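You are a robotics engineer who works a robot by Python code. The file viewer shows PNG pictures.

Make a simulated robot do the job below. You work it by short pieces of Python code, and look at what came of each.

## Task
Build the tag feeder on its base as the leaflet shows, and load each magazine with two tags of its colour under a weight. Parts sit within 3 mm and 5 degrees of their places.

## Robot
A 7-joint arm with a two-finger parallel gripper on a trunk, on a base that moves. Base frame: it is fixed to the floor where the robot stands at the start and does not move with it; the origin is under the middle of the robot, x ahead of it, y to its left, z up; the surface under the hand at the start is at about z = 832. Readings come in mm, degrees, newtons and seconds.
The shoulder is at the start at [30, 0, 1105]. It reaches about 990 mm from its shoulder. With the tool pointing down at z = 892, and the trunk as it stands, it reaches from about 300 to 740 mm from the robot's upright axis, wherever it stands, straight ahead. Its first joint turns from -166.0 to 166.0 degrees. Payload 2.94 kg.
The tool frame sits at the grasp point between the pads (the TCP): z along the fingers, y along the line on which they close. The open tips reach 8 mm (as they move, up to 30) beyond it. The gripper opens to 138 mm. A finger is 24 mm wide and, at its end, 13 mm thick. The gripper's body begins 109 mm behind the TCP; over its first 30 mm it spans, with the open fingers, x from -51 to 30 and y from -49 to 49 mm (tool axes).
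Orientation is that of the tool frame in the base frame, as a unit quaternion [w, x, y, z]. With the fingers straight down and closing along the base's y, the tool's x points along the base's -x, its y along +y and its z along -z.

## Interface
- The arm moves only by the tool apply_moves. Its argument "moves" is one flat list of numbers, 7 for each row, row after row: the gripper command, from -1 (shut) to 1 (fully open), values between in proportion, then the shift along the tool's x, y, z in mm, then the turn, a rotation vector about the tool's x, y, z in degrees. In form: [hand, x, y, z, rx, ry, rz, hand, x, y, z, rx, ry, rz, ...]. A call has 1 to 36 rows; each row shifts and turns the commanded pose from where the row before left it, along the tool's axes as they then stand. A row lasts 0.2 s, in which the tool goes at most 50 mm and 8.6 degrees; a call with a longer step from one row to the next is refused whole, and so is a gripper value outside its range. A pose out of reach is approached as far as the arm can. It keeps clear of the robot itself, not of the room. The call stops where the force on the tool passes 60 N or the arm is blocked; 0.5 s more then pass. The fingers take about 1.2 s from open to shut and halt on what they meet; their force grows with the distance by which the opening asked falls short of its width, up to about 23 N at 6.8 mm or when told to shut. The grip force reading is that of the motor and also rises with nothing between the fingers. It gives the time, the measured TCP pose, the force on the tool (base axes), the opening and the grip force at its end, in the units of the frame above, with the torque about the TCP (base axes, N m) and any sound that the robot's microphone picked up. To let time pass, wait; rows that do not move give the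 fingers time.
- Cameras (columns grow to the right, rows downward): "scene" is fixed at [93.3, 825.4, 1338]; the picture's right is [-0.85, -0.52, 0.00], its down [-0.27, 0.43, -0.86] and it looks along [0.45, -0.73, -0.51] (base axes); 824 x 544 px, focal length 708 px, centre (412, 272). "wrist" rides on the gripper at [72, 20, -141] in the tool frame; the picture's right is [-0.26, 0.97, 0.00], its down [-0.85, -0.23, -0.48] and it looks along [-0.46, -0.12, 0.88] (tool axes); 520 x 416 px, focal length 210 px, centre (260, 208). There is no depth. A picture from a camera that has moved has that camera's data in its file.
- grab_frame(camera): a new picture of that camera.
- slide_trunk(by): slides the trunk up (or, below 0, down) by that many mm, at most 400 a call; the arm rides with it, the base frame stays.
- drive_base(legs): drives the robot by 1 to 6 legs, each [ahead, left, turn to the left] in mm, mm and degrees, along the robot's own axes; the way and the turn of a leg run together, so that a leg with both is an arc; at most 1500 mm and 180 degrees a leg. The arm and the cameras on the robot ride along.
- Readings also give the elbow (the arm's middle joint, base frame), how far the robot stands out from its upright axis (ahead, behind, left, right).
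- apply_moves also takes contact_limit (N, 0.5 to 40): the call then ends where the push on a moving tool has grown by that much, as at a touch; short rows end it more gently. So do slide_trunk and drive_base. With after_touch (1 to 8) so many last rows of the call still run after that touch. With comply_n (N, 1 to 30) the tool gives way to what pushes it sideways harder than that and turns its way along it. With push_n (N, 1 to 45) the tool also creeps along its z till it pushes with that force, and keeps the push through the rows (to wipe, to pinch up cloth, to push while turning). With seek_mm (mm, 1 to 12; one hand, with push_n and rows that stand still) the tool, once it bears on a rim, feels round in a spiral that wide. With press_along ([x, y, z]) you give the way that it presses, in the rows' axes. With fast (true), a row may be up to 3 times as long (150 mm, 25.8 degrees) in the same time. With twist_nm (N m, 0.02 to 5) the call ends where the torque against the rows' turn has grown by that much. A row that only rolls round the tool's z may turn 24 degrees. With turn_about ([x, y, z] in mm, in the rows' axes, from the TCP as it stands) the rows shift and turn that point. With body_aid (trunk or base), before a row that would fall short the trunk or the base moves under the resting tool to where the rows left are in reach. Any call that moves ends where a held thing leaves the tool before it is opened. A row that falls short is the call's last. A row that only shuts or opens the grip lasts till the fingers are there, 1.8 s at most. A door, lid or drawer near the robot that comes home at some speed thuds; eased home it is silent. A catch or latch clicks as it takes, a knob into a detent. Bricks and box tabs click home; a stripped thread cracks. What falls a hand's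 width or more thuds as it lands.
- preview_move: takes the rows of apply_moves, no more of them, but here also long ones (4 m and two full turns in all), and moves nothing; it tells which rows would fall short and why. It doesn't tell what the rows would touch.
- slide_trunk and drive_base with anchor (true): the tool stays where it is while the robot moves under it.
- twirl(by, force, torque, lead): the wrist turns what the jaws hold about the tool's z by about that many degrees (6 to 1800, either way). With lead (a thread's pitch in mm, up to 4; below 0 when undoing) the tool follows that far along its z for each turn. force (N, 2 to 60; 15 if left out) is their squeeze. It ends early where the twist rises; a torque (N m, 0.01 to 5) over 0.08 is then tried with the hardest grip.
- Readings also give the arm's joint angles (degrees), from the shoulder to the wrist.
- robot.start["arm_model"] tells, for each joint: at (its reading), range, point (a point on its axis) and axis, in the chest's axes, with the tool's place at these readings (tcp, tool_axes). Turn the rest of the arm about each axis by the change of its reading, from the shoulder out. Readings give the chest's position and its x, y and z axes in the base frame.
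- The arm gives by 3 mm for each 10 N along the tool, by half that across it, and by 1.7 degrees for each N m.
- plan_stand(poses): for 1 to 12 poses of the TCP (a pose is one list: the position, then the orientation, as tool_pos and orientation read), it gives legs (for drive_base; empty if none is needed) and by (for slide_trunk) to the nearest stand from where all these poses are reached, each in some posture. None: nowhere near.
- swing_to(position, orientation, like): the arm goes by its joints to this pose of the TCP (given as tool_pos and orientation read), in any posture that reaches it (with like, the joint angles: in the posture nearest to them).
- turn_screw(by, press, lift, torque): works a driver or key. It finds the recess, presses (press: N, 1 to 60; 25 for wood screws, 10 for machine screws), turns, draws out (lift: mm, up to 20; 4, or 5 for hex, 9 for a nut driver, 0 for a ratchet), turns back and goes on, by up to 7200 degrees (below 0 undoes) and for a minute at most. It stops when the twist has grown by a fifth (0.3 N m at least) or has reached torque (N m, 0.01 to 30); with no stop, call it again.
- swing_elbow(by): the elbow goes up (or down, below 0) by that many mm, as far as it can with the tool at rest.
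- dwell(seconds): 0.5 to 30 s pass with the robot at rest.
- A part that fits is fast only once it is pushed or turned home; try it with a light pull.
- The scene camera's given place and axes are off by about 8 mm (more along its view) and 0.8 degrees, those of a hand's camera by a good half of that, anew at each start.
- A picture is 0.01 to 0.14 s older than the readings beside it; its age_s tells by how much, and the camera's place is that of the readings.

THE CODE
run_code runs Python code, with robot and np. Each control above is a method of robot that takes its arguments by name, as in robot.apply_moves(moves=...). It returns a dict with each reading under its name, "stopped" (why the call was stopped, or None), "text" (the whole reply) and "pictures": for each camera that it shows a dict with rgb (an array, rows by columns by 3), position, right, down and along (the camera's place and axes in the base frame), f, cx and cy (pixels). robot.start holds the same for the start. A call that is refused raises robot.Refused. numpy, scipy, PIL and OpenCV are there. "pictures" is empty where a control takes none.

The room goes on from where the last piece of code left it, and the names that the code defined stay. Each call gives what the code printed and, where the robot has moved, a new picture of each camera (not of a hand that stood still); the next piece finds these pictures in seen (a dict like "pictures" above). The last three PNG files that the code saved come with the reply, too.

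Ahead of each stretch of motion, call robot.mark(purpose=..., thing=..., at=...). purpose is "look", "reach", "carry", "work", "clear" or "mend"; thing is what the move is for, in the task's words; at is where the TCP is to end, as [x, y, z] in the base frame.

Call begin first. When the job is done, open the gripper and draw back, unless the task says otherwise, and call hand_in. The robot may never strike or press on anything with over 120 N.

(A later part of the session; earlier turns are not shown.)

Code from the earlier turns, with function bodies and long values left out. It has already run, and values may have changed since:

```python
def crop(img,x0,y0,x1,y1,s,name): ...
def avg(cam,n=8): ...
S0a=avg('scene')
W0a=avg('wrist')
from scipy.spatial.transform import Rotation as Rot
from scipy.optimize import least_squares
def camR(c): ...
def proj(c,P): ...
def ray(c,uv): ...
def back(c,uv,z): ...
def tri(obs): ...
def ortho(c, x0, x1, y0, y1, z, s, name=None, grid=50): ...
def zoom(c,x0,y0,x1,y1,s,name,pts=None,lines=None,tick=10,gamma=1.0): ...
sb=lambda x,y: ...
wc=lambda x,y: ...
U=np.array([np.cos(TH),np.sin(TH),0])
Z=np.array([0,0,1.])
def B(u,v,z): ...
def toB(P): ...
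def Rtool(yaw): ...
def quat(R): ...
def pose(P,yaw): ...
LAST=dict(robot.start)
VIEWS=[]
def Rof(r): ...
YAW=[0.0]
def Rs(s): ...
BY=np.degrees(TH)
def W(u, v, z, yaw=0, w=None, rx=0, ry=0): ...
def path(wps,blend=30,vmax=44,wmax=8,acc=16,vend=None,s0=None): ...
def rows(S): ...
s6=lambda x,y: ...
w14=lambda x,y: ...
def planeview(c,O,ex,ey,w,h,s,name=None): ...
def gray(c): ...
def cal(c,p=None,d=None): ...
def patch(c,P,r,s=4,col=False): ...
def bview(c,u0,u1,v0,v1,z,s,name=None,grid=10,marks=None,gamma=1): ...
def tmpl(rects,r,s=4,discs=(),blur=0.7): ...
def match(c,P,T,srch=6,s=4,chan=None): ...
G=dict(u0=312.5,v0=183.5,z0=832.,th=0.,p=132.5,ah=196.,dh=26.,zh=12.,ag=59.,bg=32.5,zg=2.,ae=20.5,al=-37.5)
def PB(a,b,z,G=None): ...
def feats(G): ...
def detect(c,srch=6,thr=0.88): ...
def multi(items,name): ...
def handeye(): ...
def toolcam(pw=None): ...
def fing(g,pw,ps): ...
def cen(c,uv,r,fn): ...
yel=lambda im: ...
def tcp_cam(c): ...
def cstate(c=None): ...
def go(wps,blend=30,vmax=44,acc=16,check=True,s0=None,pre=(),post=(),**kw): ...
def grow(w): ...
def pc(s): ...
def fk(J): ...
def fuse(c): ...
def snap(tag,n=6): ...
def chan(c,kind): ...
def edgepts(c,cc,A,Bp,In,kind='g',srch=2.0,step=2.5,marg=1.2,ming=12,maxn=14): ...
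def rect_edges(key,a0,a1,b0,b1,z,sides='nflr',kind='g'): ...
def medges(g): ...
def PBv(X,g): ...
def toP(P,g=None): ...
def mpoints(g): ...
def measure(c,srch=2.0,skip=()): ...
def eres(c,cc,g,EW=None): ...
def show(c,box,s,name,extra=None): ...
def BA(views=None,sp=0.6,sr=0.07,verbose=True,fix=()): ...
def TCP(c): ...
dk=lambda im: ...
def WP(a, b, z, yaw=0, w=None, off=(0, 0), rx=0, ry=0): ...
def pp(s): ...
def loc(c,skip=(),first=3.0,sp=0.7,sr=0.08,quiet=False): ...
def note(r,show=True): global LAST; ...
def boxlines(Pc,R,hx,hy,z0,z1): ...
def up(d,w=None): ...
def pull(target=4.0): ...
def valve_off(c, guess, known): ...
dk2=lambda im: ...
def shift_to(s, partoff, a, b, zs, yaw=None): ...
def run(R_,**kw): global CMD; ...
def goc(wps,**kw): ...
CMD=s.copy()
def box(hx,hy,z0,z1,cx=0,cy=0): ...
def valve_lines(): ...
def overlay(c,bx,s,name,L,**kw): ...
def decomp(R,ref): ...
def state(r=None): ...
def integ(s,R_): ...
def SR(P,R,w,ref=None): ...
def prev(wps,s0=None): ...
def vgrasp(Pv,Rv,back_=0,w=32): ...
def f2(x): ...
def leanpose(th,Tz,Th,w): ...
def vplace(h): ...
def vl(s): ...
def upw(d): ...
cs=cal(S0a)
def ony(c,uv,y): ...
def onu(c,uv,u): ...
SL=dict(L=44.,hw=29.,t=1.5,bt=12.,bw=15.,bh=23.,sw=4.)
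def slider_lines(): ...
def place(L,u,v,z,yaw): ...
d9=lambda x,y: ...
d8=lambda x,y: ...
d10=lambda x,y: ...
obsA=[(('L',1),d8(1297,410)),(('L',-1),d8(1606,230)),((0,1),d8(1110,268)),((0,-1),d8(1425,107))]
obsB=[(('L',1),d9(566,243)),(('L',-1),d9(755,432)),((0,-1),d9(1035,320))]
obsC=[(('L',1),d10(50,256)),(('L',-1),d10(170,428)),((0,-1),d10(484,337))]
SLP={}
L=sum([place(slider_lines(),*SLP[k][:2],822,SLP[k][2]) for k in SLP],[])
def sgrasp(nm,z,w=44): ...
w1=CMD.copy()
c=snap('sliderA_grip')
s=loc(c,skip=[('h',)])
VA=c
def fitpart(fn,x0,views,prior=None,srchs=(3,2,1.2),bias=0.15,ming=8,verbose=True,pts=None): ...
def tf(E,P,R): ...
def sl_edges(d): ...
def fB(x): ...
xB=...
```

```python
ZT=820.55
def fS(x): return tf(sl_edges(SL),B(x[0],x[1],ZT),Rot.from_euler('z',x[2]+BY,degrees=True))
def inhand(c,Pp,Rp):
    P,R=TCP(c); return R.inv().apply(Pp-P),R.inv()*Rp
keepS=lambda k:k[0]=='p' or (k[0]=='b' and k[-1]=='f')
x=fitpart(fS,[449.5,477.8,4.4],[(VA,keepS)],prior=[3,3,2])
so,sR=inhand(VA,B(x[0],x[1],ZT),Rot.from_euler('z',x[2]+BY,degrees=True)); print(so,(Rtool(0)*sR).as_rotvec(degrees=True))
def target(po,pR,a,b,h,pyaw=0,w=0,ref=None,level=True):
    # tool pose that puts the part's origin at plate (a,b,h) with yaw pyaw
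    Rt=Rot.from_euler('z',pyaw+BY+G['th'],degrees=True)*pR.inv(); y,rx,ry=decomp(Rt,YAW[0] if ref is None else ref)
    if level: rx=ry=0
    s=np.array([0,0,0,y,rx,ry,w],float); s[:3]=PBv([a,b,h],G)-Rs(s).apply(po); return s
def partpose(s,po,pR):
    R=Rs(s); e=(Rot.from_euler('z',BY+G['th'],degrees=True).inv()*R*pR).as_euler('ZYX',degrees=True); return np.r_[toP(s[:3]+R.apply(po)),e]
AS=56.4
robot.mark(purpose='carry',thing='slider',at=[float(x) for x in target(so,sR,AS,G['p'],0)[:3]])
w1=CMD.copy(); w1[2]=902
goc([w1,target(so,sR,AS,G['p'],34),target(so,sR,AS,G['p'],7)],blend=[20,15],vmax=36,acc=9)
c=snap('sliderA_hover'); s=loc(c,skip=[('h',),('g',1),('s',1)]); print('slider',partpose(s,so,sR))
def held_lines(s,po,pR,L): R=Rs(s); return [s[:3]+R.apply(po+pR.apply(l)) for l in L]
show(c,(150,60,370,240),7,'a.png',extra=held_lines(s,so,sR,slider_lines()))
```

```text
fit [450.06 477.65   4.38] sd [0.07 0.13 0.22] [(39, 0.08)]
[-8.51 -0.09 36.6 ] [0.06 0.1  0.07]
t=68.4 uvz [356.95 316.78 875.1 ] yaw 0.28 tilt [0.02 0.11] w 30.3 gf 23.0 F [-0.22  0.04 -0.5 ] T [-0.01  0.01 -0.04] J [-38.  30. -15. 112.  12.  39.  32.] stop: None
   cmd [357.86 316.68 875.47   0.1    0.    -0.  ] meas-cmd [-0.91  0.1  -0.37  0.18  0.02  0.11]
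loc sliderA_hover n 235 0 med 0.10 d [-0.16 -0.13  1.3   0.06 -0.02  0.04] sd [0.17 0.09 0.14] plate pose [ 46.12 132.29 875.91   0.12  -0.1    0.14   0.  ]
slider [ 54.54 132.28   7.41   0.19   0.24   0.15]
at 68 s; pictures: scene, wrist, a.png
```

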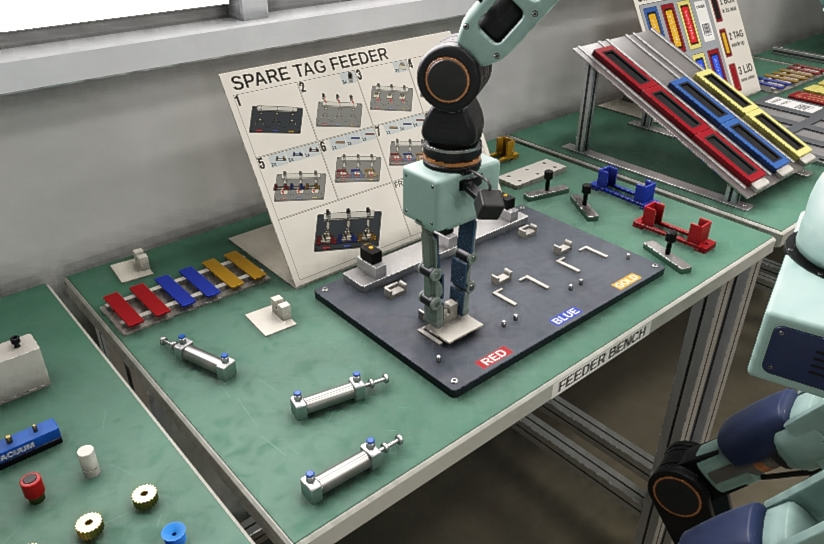

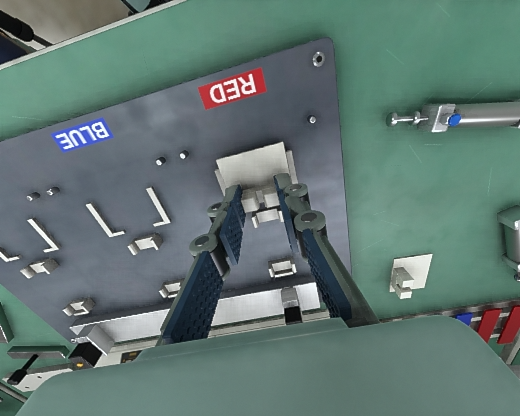

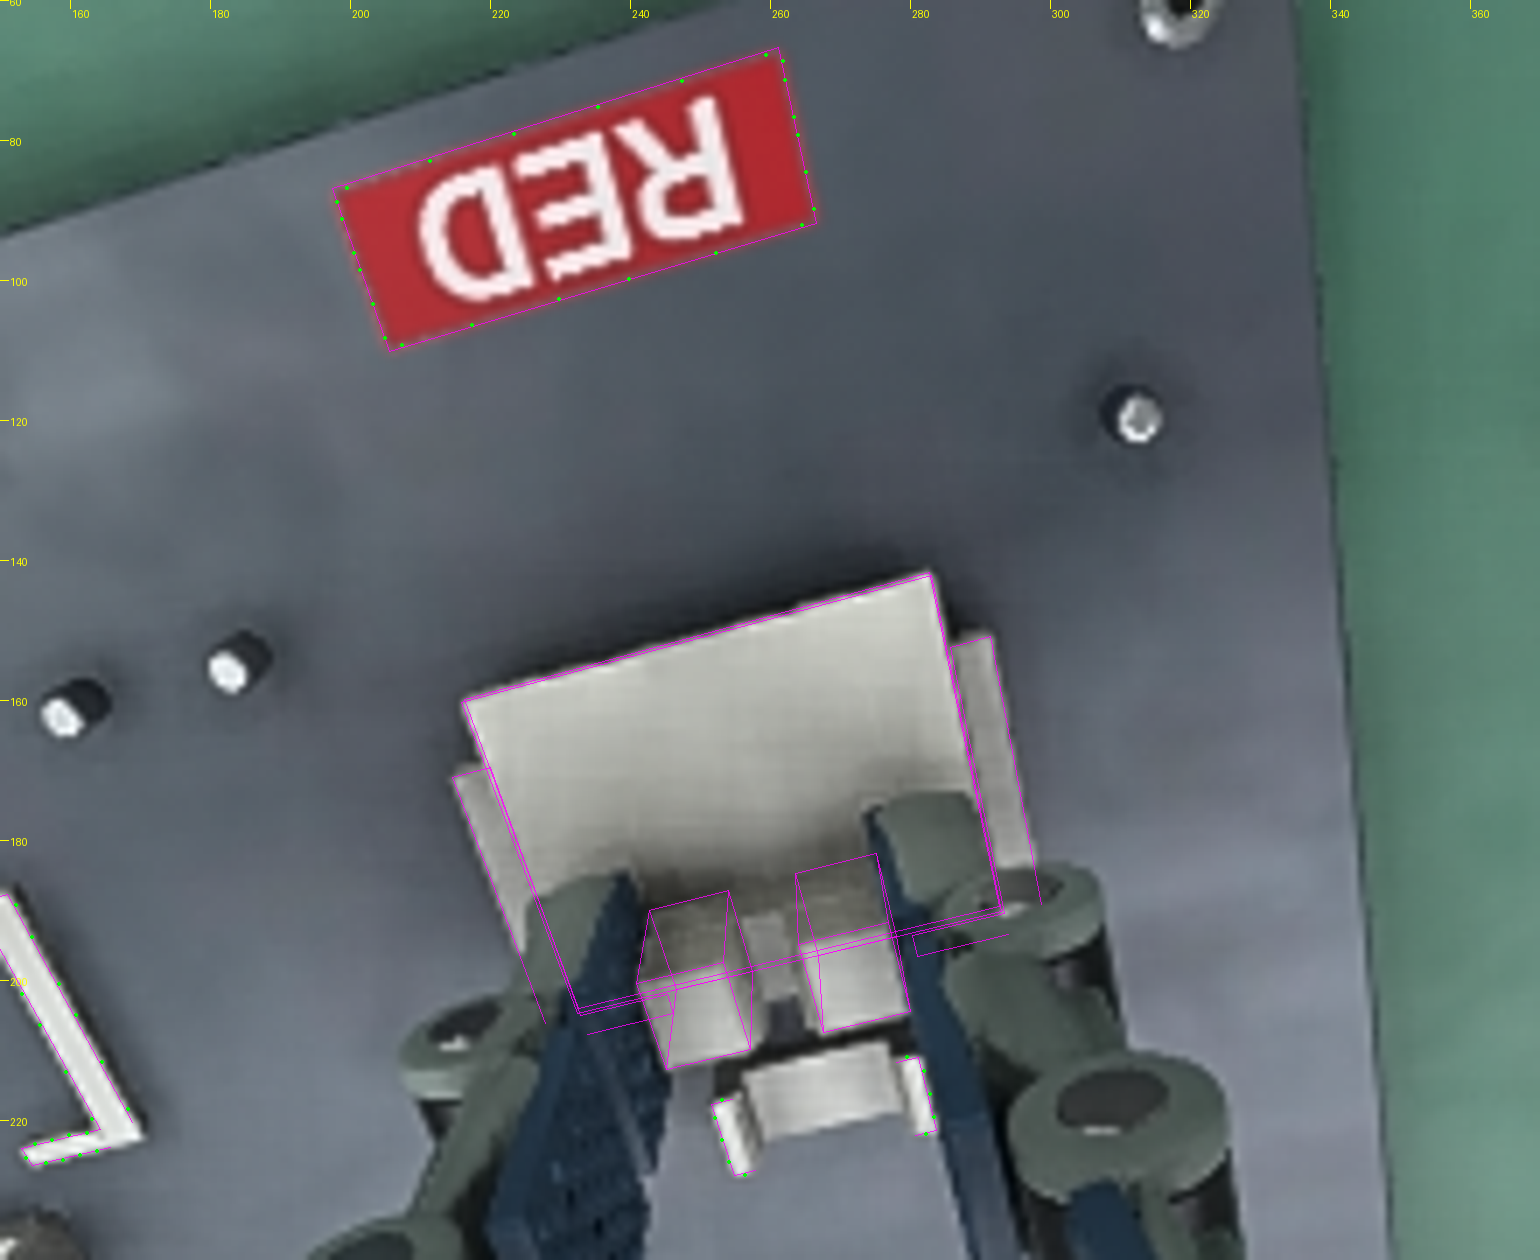

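```python
def lower(s,po,a,b,hs,pyaw=None,pR=None,lim=4,vmax=3.5,**kw):
    # relative move from the located pose s: part origin to plate (a,b), through heights hs
    cur=toP(s[:3]+Rs(s).apply(po)); t=s.copy()
    if pyaw is not None: t[3]+=pyaw-partpose(s,po,pR)[3]
    d=PBv([a,b,0],G)-(t[:3]+Rs(t).apply(po)); d[2]=0; t[:3]+=d; wps=[]
    for h in hs: q=t.copy(); q[2]=s[2]+h-cur[2]; wps.append(q)
    print('shift',toB(d)[:2],'turn %.2f'%(t[3]-s[3]))
    return go(wps,s0=s,blend=1,vmax=vmax,acc=3,contact_limit=lim,**kw)
r=lower(s,so,56.2,G['p'],[5,-2])
c=snap('sliderA_set'); s=loc(c,skip=[('h',),('g',1),('s',1)]); print('slider',partpose(s,so,sR))
show(c,(150,60,370,240),7,'a.png',extra=held_lines(s,so,sR,slider_lines()))
```

```text
shift [ 1.66 -0.24] turn 0.00
t=69.5 uvz [358.16 317.58 872.1 ] yaw 0.28 tilt [0.02 0.11] w 30.3 gf 22.8 F [ 0.57 -0.14  0.2 ] T [ 0.    0.02 -0.03] J [-38.  31. -15. 112.  13.  39.  32.] stop: stopped in row 3: the force on the tool changed by as much as was asked; the commanded pose now lies on the row's line, as far along as the tool got
   cmd [359.54 316.42 872.4    0.1    0.    -0.  ] meas-cmd [-1.37  1.15 -0.3   0.18  0.02  0.11]
loc sliderA_set n 236 0 med 0.10 d [-0.7   0.16  0.08  0.09 -0.03 -0.01] sd [0.18 0.09 0.14] plate pose [ 47.49 132.9  873.17   0.11  -0.12   0.11   0.  ]
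slider [ 55.93 132.9    4.68   0.18   0.21   0.18]
at 70 s; pictures: scene, wrist, a.png
```

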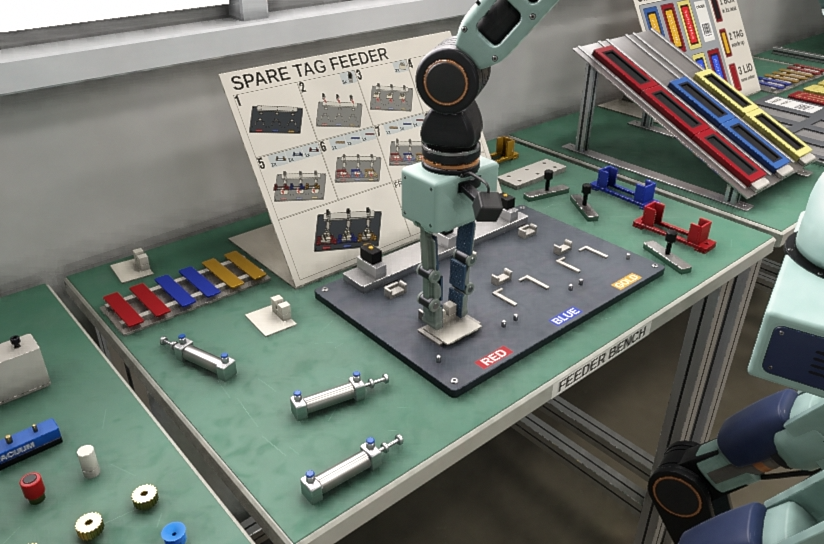

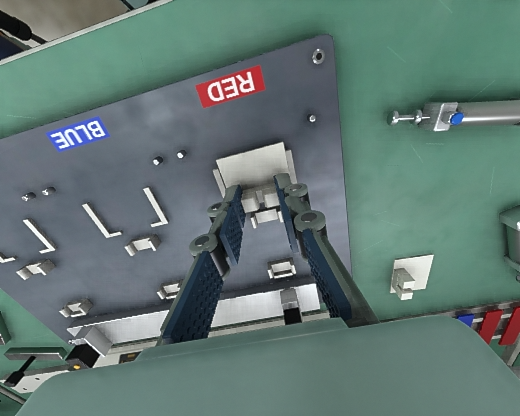

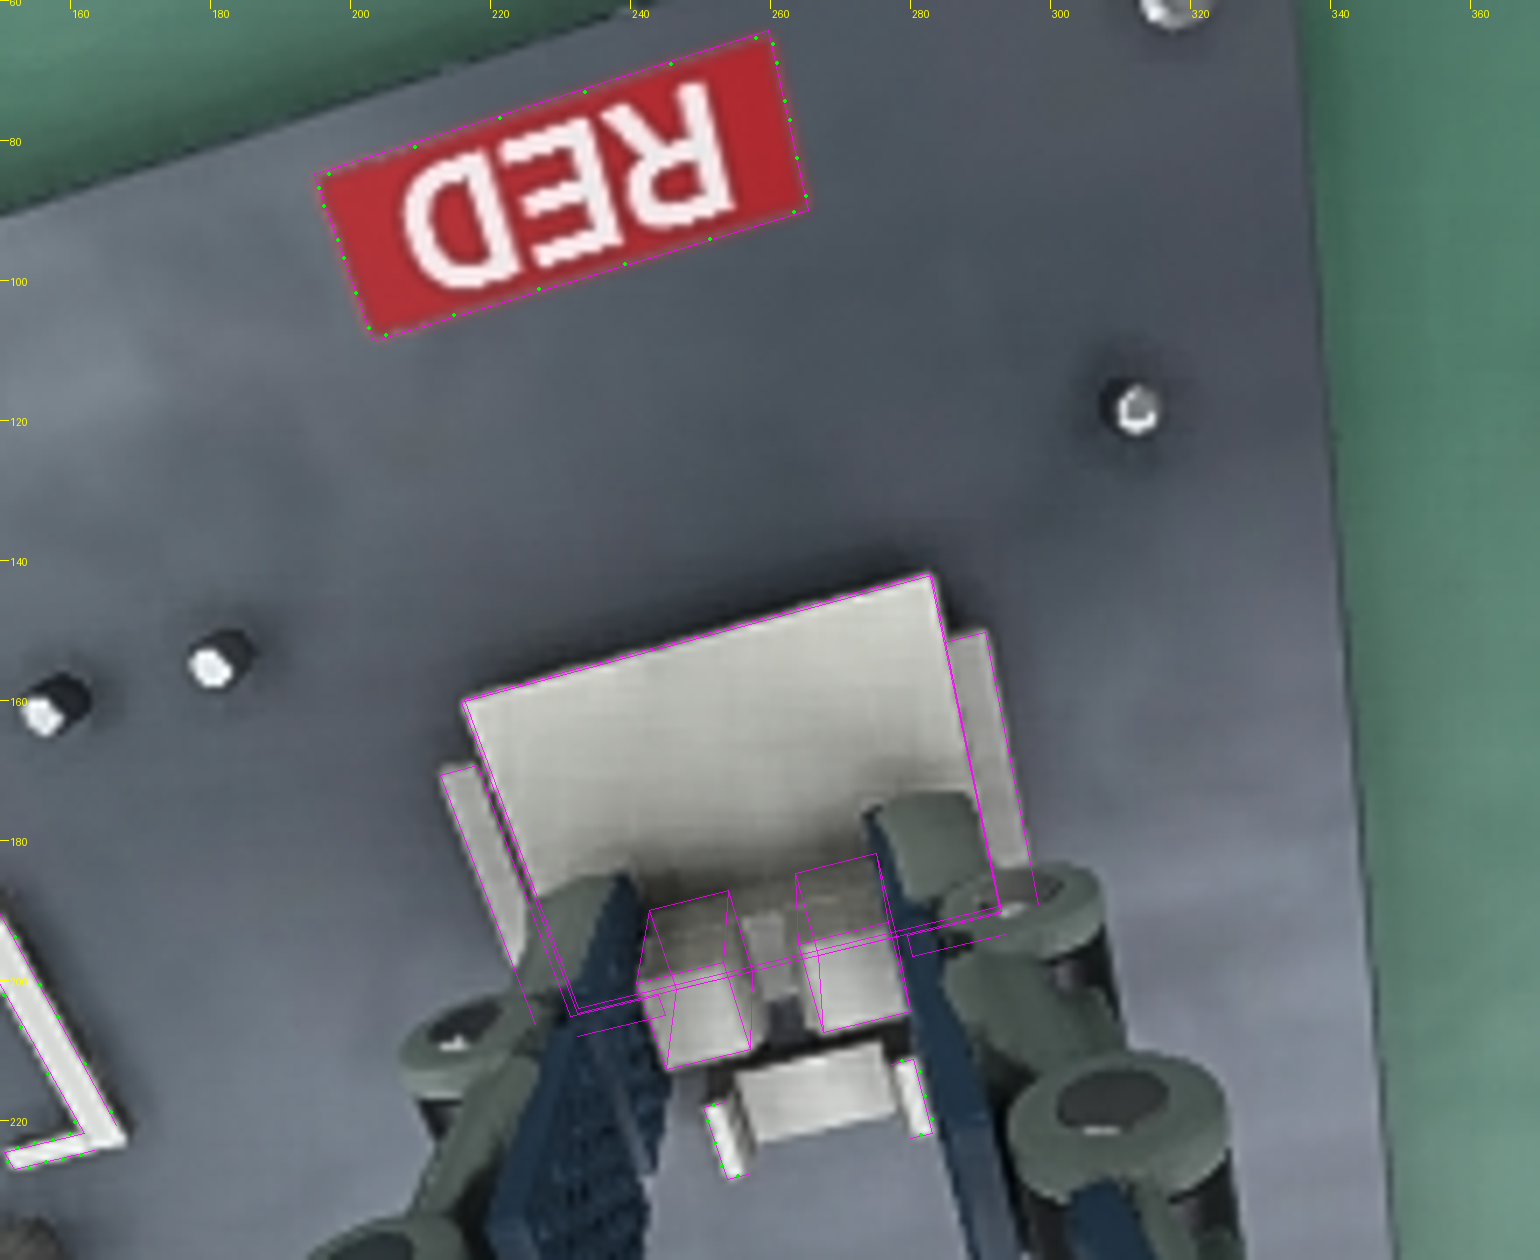

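```python
r=lower(s,so,56.2,G['p']-0.2,[4.7,-2],vmax=2.5)
c=snap('sliderA_set2'); s=loc(c,skip=[('h',),('g',1),('s',1)]); print('slider',partpose(s,so,sR))
show(c,(150,60,370,240),7,'a.png',extra=held_lines(s,so,sR,slider_lines()))
```

```text
shift [ 0.27 -1.07] turn 0.00
t=71.0 uvz [358.28 315.52 868.8 ] yaw 0.28 tilt [0.02 0.11] w 30.3 gf 22.8 F [-0.51 -0.05  0.  ] T [0.   0.02 0.02] J [-38.  31. -15. 112.  13.  38.  32.] stop: stopped in row 4: the force on the tool changed by as much as was asked; the commanded pose now lies on the row's line, as far along as the tool got
   cmd [359.82 315.33 869.1    0.1    0.    -0.  ] meas-cmd [-1.54  0.18 -0.3   0.18  0.02  0.11]
loc sliderA_set2 n 233 0 med 0.10 d [ 0.23  0.09  0.28  0.08 -0.01  0.09] sd [0.17 0.09 0.13] plate pose [ 48.29 132.1  869.44   0.11  -0.09   0.1    0.  ]
slider [ 56.74 132.09   0.95   0.18   0.2    0.15]
at 71 s; pictures: scene, wrist, a.png
```

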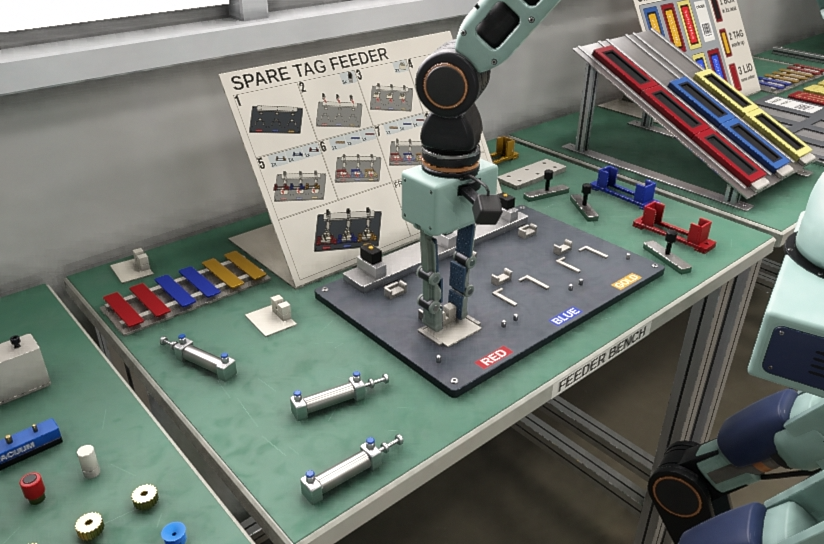

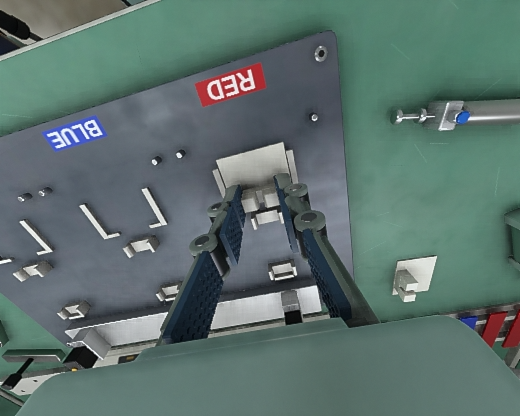

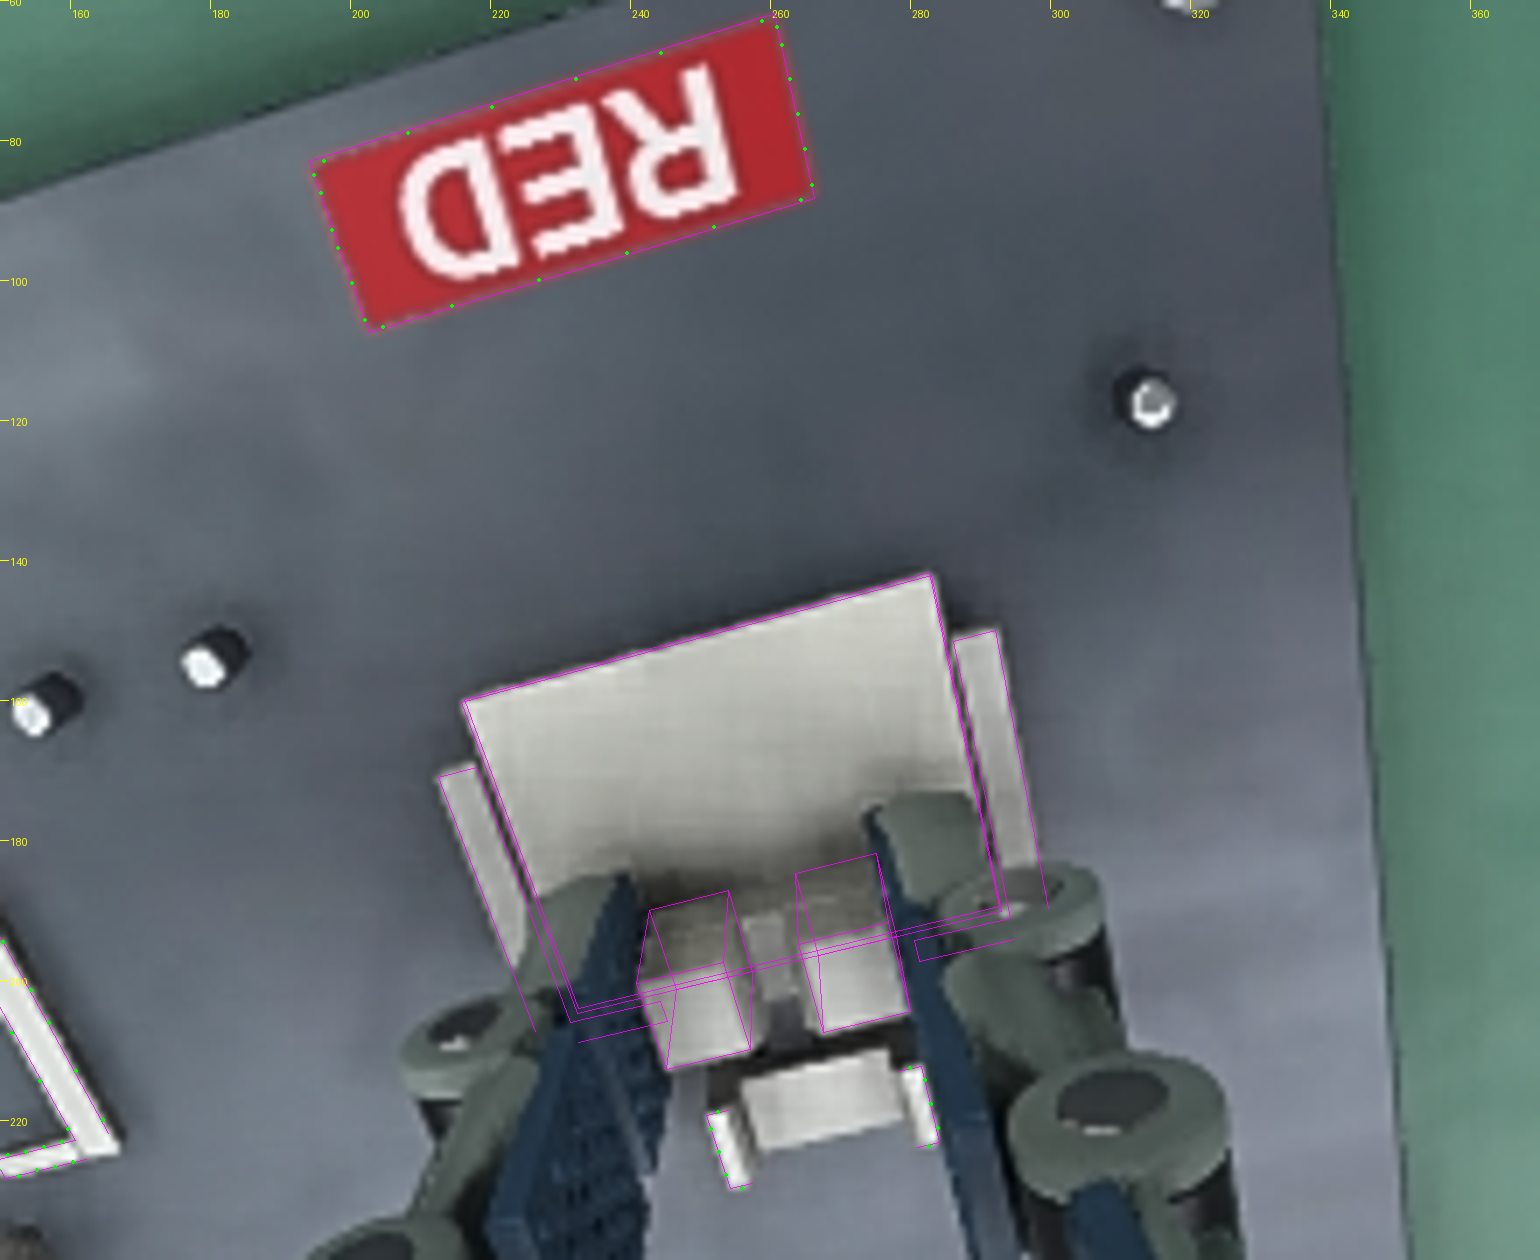

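```python
ZT=819.8; SL.update(t=2.25,bh=23.58); SLP['B']=xB[[0,1,3]]
def sync(s,k=0.5):
    CMD[:3]+=k*(s[:3]-CMD[:3])
sync(s)
robot.mark(purpose='clear',thing='slider',at=[float(x) for x in CMD[:3]+Z*40])
run([grow(44)])
w1=CMD.copy(); w1[2]=915
robot.mark(purpose='reach',thing='slider',at=[float(x) for x in sgrasp('B',857)[:3]])
goc([w1,sgrasp('B',905),sgrasp('B',856.5)],blend=[20,22],post=[grow(0)])
c=snap('sliderB_grip'); s=loc(c,skip=[('h',)]); print(pc(s)); VB=c
x=fitpart(fS,SLP['B'],[(c,keepS)],prior=[3,3,2])
so,sR=inhand(c,B(x[0],x[1],ZT),Rot.from_euler('z',x[2]+BY,degrees=True)); print(so,(Rtool(0)*sR).as_rotvec(degrees=True))
overlay(c,(190,110,340,240),9,'a.png',place(slider_lines(),x[0],x[1],ZT,x[2]),tick=5)
```

```text
t=71.5 uvz [358.19 315.49 868.8 ] yaw 0.28 tilt [0.02 0.11] w 44.3 gf 0.1 F [ 0.39 -1.24 -0.8 ] T [0.06 0.05 0.02] J [-38.  31. -15. 112.  13.  38.  32.] stop: None
    mean force [0.0, -0.49, 0.13]
   cmd [359.04 315.99 869.27   0.1    0.    -0.  ] meas-cmd [-0.85 -0.51 -0.47  0.18  0.02  0.11]
t=75.9 uvz [522.62 452.69 853.5 ] yaw -93.80 tilt [ 0.32 -0.06] w 29.9 gf 23.1 F [ 0.63 -0.01  0.1 ] T [0.02 0.05 0.02] J [-38.  65. -32.  53.  31.  69. 122.] stop: None
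   cmd [522.27 452.09 856.5  -93.79   0.    -0.  ] meas-cmd [ 0.35  0.6  -3.   -0.    0.32 -0.06]
loc sliderB_grip n 74 0 med 0.14 d [ 0.29 -0.01  0.37  0.02  0.09 -0.01] sd [0.28 0.39 0.43] plate pose [213.5  267.78 854.32 -93.97   0.36  -0.09   0.  ]
[523.06 452.83 854.32 -93.8    0.36  -0.09   0.  ]
fit [522.47 446.53 -93.58] sd [0.13 0.06 0.21] [(39, 0.09)]
[-6.27  0.04 34.53] [0.36 0.09 0.21]
at 76 s; pictures: scene, wrist, a.png
```

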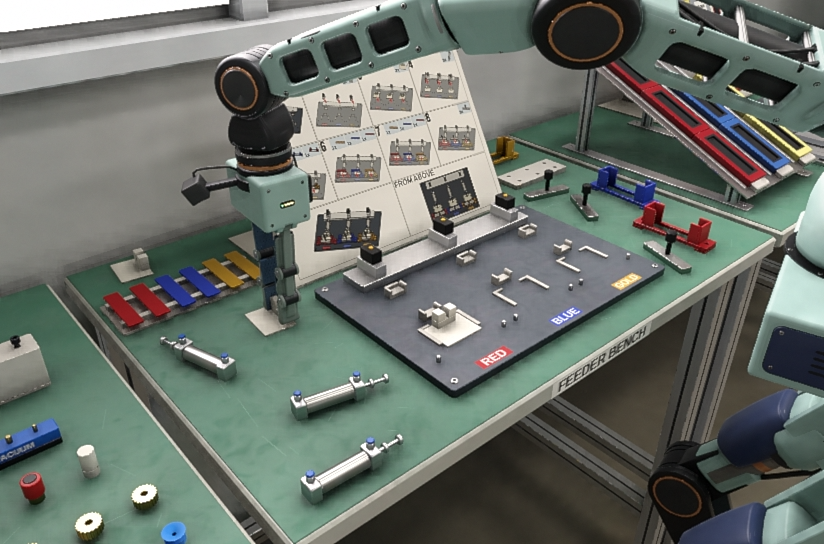

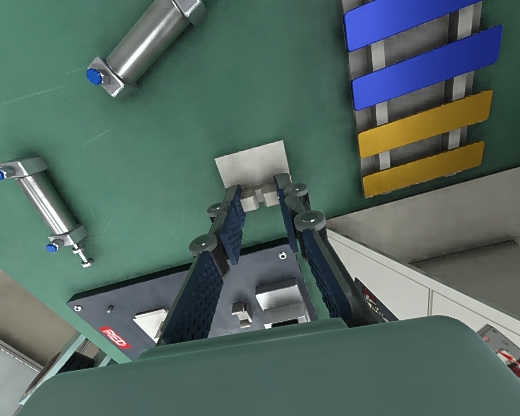

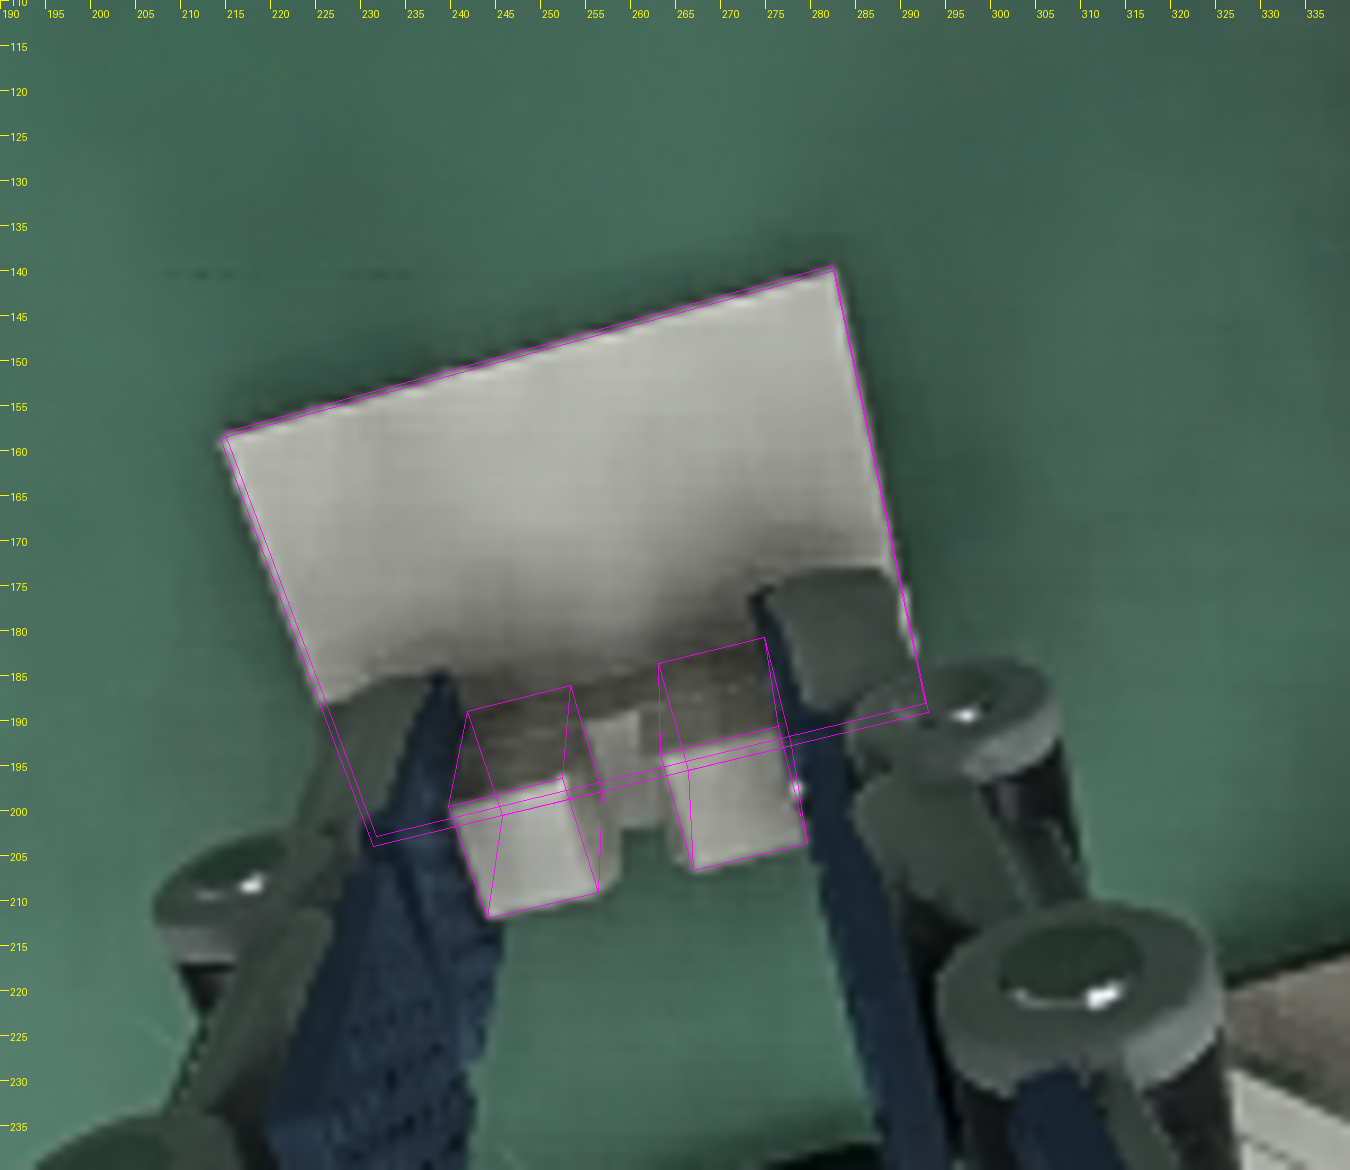

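```python
sR=Rtool(0).inv()*Rot.from_euler('z',0.1,degrees=True); so[1]=0
t0=target(so,sR,AS,0,0,ref=BY); print(pp(t0))
robot.mark(purpose='carry',thing='slider',at=[float(x) for x in t0[:3]])
sync(s); w1=CMD.copy(); w1[2]=900
goc([w1,W(420,375,912,-55,0),target(so,sR,AS,0,38,ref=BY),target(so,sR,AS,0,6.5,ref=BY)],blend=[20,50,14],vmax=36,acc=9)
SK=[('h',),('g',1),('s',1),('g',0),('s',0)]
c=snap('sliderB_hover'); s=loc(c,skip=SK); print('slider',partpose(s,so,sR))
def refit_held(c,s,po,pR,edges,keep,prior=(1,1,0.5,0.5)):
    R=Rs(s)
    def fn(x): return tf(edges,s[:3]+R.apply(po+x[:3]),R*pR*Rot.from_euler('z',x[3],degrees=True))
    x=fitpart(fn,[0,0,0,0],[(c,keep)],prior=prior,srchs=(2,1.2)); return po+x[:3],pR*Rot.from_euler('z',x[3],degrees=True)
so2,sR2=refit_held(c,s,so,sR,sl_edges(SL),keepS); print('slider',partpose(s,so2,sR2))
show(c,(150,60,370,240),7,'a.png',extra=held_lines(s,so,sR,slider_lines()))
```

```text
[ 50.13   0.01 866.4   -0.1    0.     0.     0.  ]
t=79.8 uvz [360.31 184.91 873.1 ] yaw 0.16 tilt [0.26 0.19] w 29.9 gf 22.6 F [-0.41  0.29 -0.1 ] T [-0.02 -0.04  0.03] J [-26.  23. -18. 127.  13.  32.  16.] stop: None
   cmd [360.5  184.57 872.9    0.07   0.    -0.  ] meas-cmd [-0.18  0.34  0.2   0.09  0.26  0.19]
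loc sliderB_hover n 238 0 med 0.12 d [-0.06 -0.03 -0.6   0.07  0.03  0.01] sd [0.11 0.13 0.06] plate pose [ 49.42  -0.12 872.95   0.05   0.16   0.26   0.  ]
slider [55.52 -0.21  6.52  0.15  0.26 -0.15]
fit [ 0.21 -0.11 -0.03 -0.06] sd [0.1  0.12 0.27 0.18] [(38, 0.11)]
slider [55.32 -0.32  6.55  0.09  0.26 -0.16]
at 80 s; pictures: scene, wrist, a.png
```

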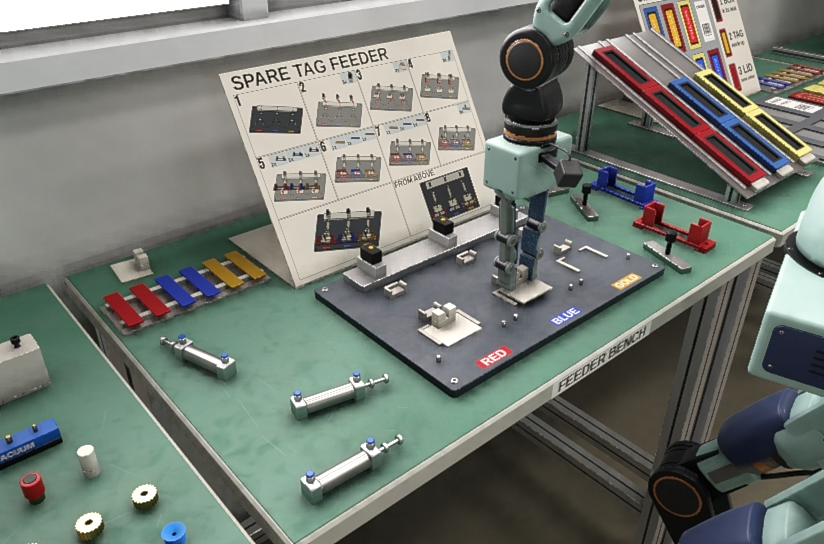

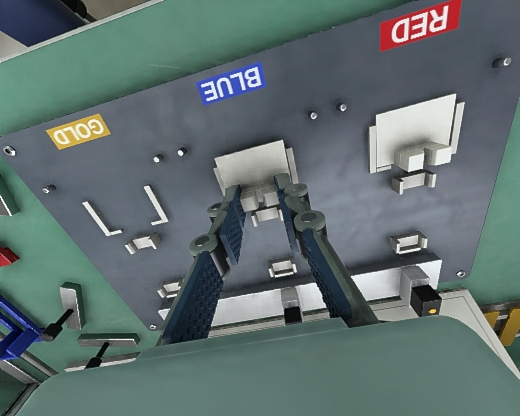

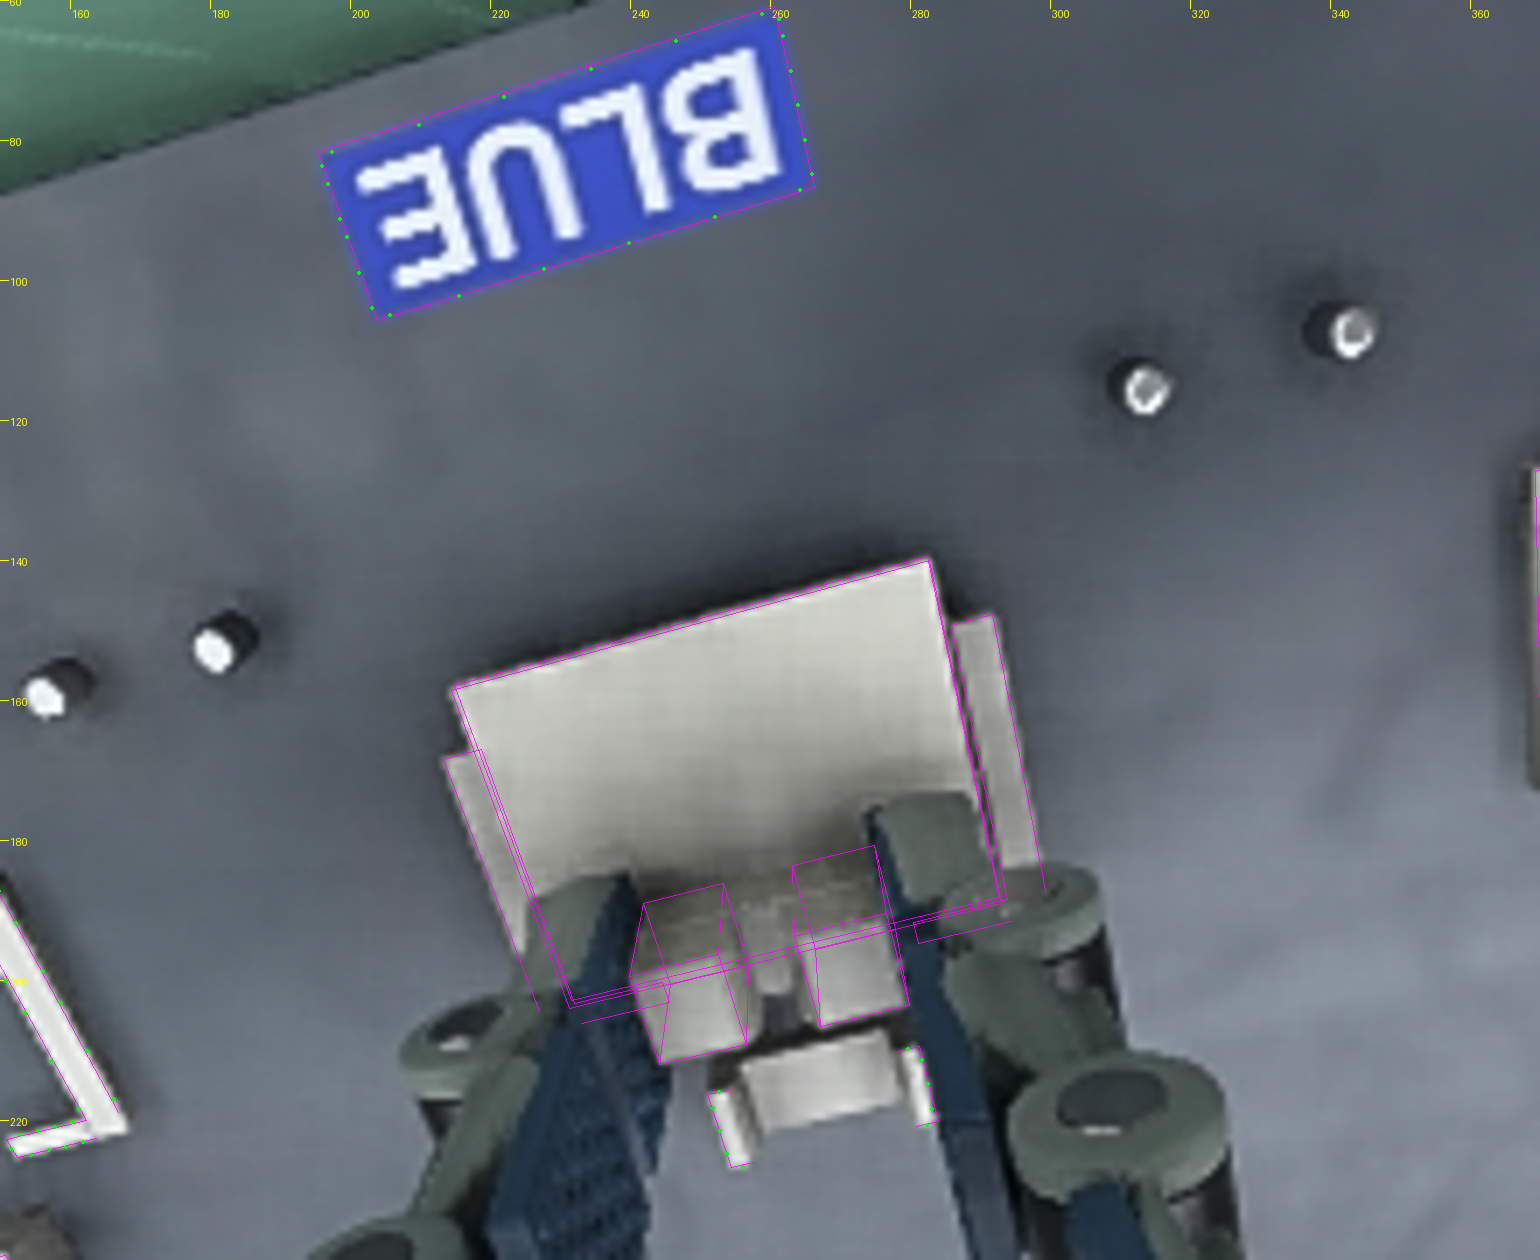

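```python
so,sR=so2,sR2
r=lower(s,so,56.1,-0.2,[5,-2.5])
c=snap('sliderB_set'); s=loc(c,skip=SK); print('slider',partpose(s,so,sR))
```

```text
shift [0.78 0.12] turn 0.00
t=81.3 uvz [360.42 184.21 865.8 ] yaw 0.16 tilt [0.15 0.21] w 29.9 gf 22.5 F [-0.28  0.23 -0.2 ] T [-0.03 -0.02 -0.01] J [-26.  24. -17. 127.  13.  31.  16.] stop: stopped in row 4: the force on the tool changed by as much as was asked; the commanded pose now lies on the row's line, as far along as the tool got
   cmd [361.32 184.72 866.1    0.07   0.    -0.  ] meas-cmd [-0.9  -0.5  -0.3   0.09  0.15  0.21]
loc sliderB_set n 235 0 med 0.12 d [ 0.24  0.19 -0.12 -0.    0.07  0.06] sd [0.11 0.11 0.06] plate pose [ 49.72  -0.08 866.77   0.02   0.13   0.25   0.  ]
slider [55.63 -0.27  0.37  0.07  0.25 -0.13]
at 81 s; pictures: scene, wrist
```

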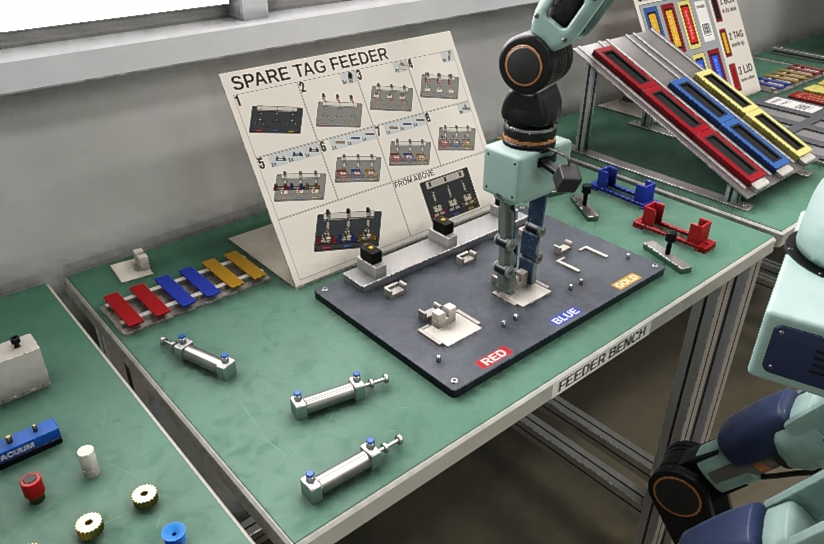

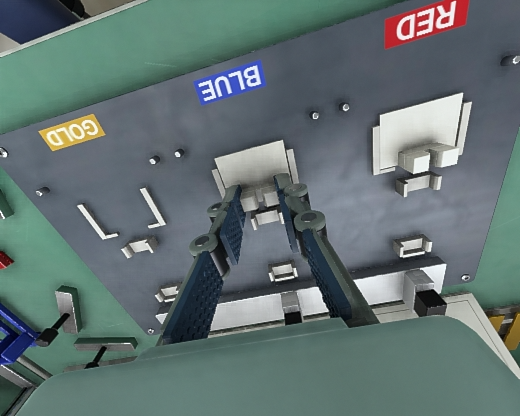

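```python
sync(s)
robot.mark(purpose='clear',thing='slider',at=[float(x) for x in CMD[:3]+Z*70])
w1=CMD.copy(); w1[2]=940; w1[6]=44
goc([w1],pre=[grow(44)])
xC=fitpart(fS,[757,532.4,-95.2],[(S0a,None),(VIEWS[0],lambda k:k[0]!='b')],prior=[3,3,2]); SLP['C']=xC
def leg_to(u,v,hd):
    x,y,h=LAST['robot x, y, heading']; d=B(u,v,0)[:2]-np.array([x,y]); turn=hd+BY-h; a=np.radians(h+turn/2)
    k=1 if abs(turn)<1e-3 else np.radians(turn/2)/np.sin(np.radians(turn/2))
    return [float(k*(d[0]*np.cos(a)+d[1]*np.sin(a))),float(k*(-d[0]*np.sin(a)+d[1]*np.cos(a))),float(turn)]
leg=leg_to(72,310,0); print(leg)
robot.mark(purpose='reach',thing='slider',at=[float(x) for x in sgrasp('C',856)[:3]])
r=robot.drive_base(legs=[leg]); note(r); print(r['text'])
x,y,h=r['robot x, y, heading']; print(toB(np.array([x,y,0])),h-BY)
c=snap('after_drive'); s=loc(c,skip=SK,first=5,sp=3,sr=0.3); print(pc(s))
show(c,(0,0,520,330),3,'a.png')
```

```text
t=83.0 uvz [360.96 185.53 939.6 ] yaw 0.28 tilt [-0.02 -0.11] w 44.5 gf 0.2 F [ 0.63 -0.01  0.4 ] T [0.01 0.   0.  ] J [-29.  14. -20. 125.   7.  42.  21.] stop: None
   cmd [360.7  184.6  940.     0.07   0.    -0.  ] meas-cmd [ 0.25  0.94 -0.4   0.21 -0.02 -0.11]
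fit [758.13 532.3  -95.46] sd [0.22 0.13 0.4 ] [(42, 0.08), (15, 0.2)]
[120.89355543587396, 293.1424949250806, -17.2]
t=86.2 uvz [474.11 377.78 939.1 ] yaw -16.67 tilt [ 0.11 -0.03] w 44.5 gf 0.2 F [-0.54 -0.27 -0.6 ] T [0.   0.03 0.01] J [-29.  14. -20. 124.   7.  43.  21.] stop: None
time_s: 86.2
tool_pos: [565.0, 219.7, 939.1]
orientation: [0.0, 0.292, 0.956, -0.001]
ft_force: [-0.6, -0.1, -0.6]
torque: [0.01, 0.03, 0.01]
width: 44.5
grip_force: 0.2
joint angles: [-28.9, 14.0, -20.2, 124.5, 7.1, 42.6, 21.1]
elbow: [308.7, 274.5, 1441.7]
trunk travel left (down, up): [-325.0, 129.0]
robot x, y, heading: [161.8, 272.6, -16.9]
stands out: [453.0, 283.0, 283.0, 283.0]
chest position: [161.9, 271.0, 1105.3]
chest axes: [[0.9566, -0.2913, 0.0002], [0.2913, 0.9566, 0.0002], [-0.0002, -0.0001, 1.0]]
[ 73.42 308.38   0.  ] 0.40000000000000213
loc after_drive n 169 0 med 0.09 d [-0.44  0.01  0.47  0.09  0.05  0.02] sd [0.37 0.18 0.3 ] plate pose [164.35 193.8  940.3  -16.86  -0.03   0.06  44.  ]
[474.13 378.7  940.3  -16.69  -0.03   0.06  44.  ]
at 86 s; pictures: scene, wrist, a.png
```

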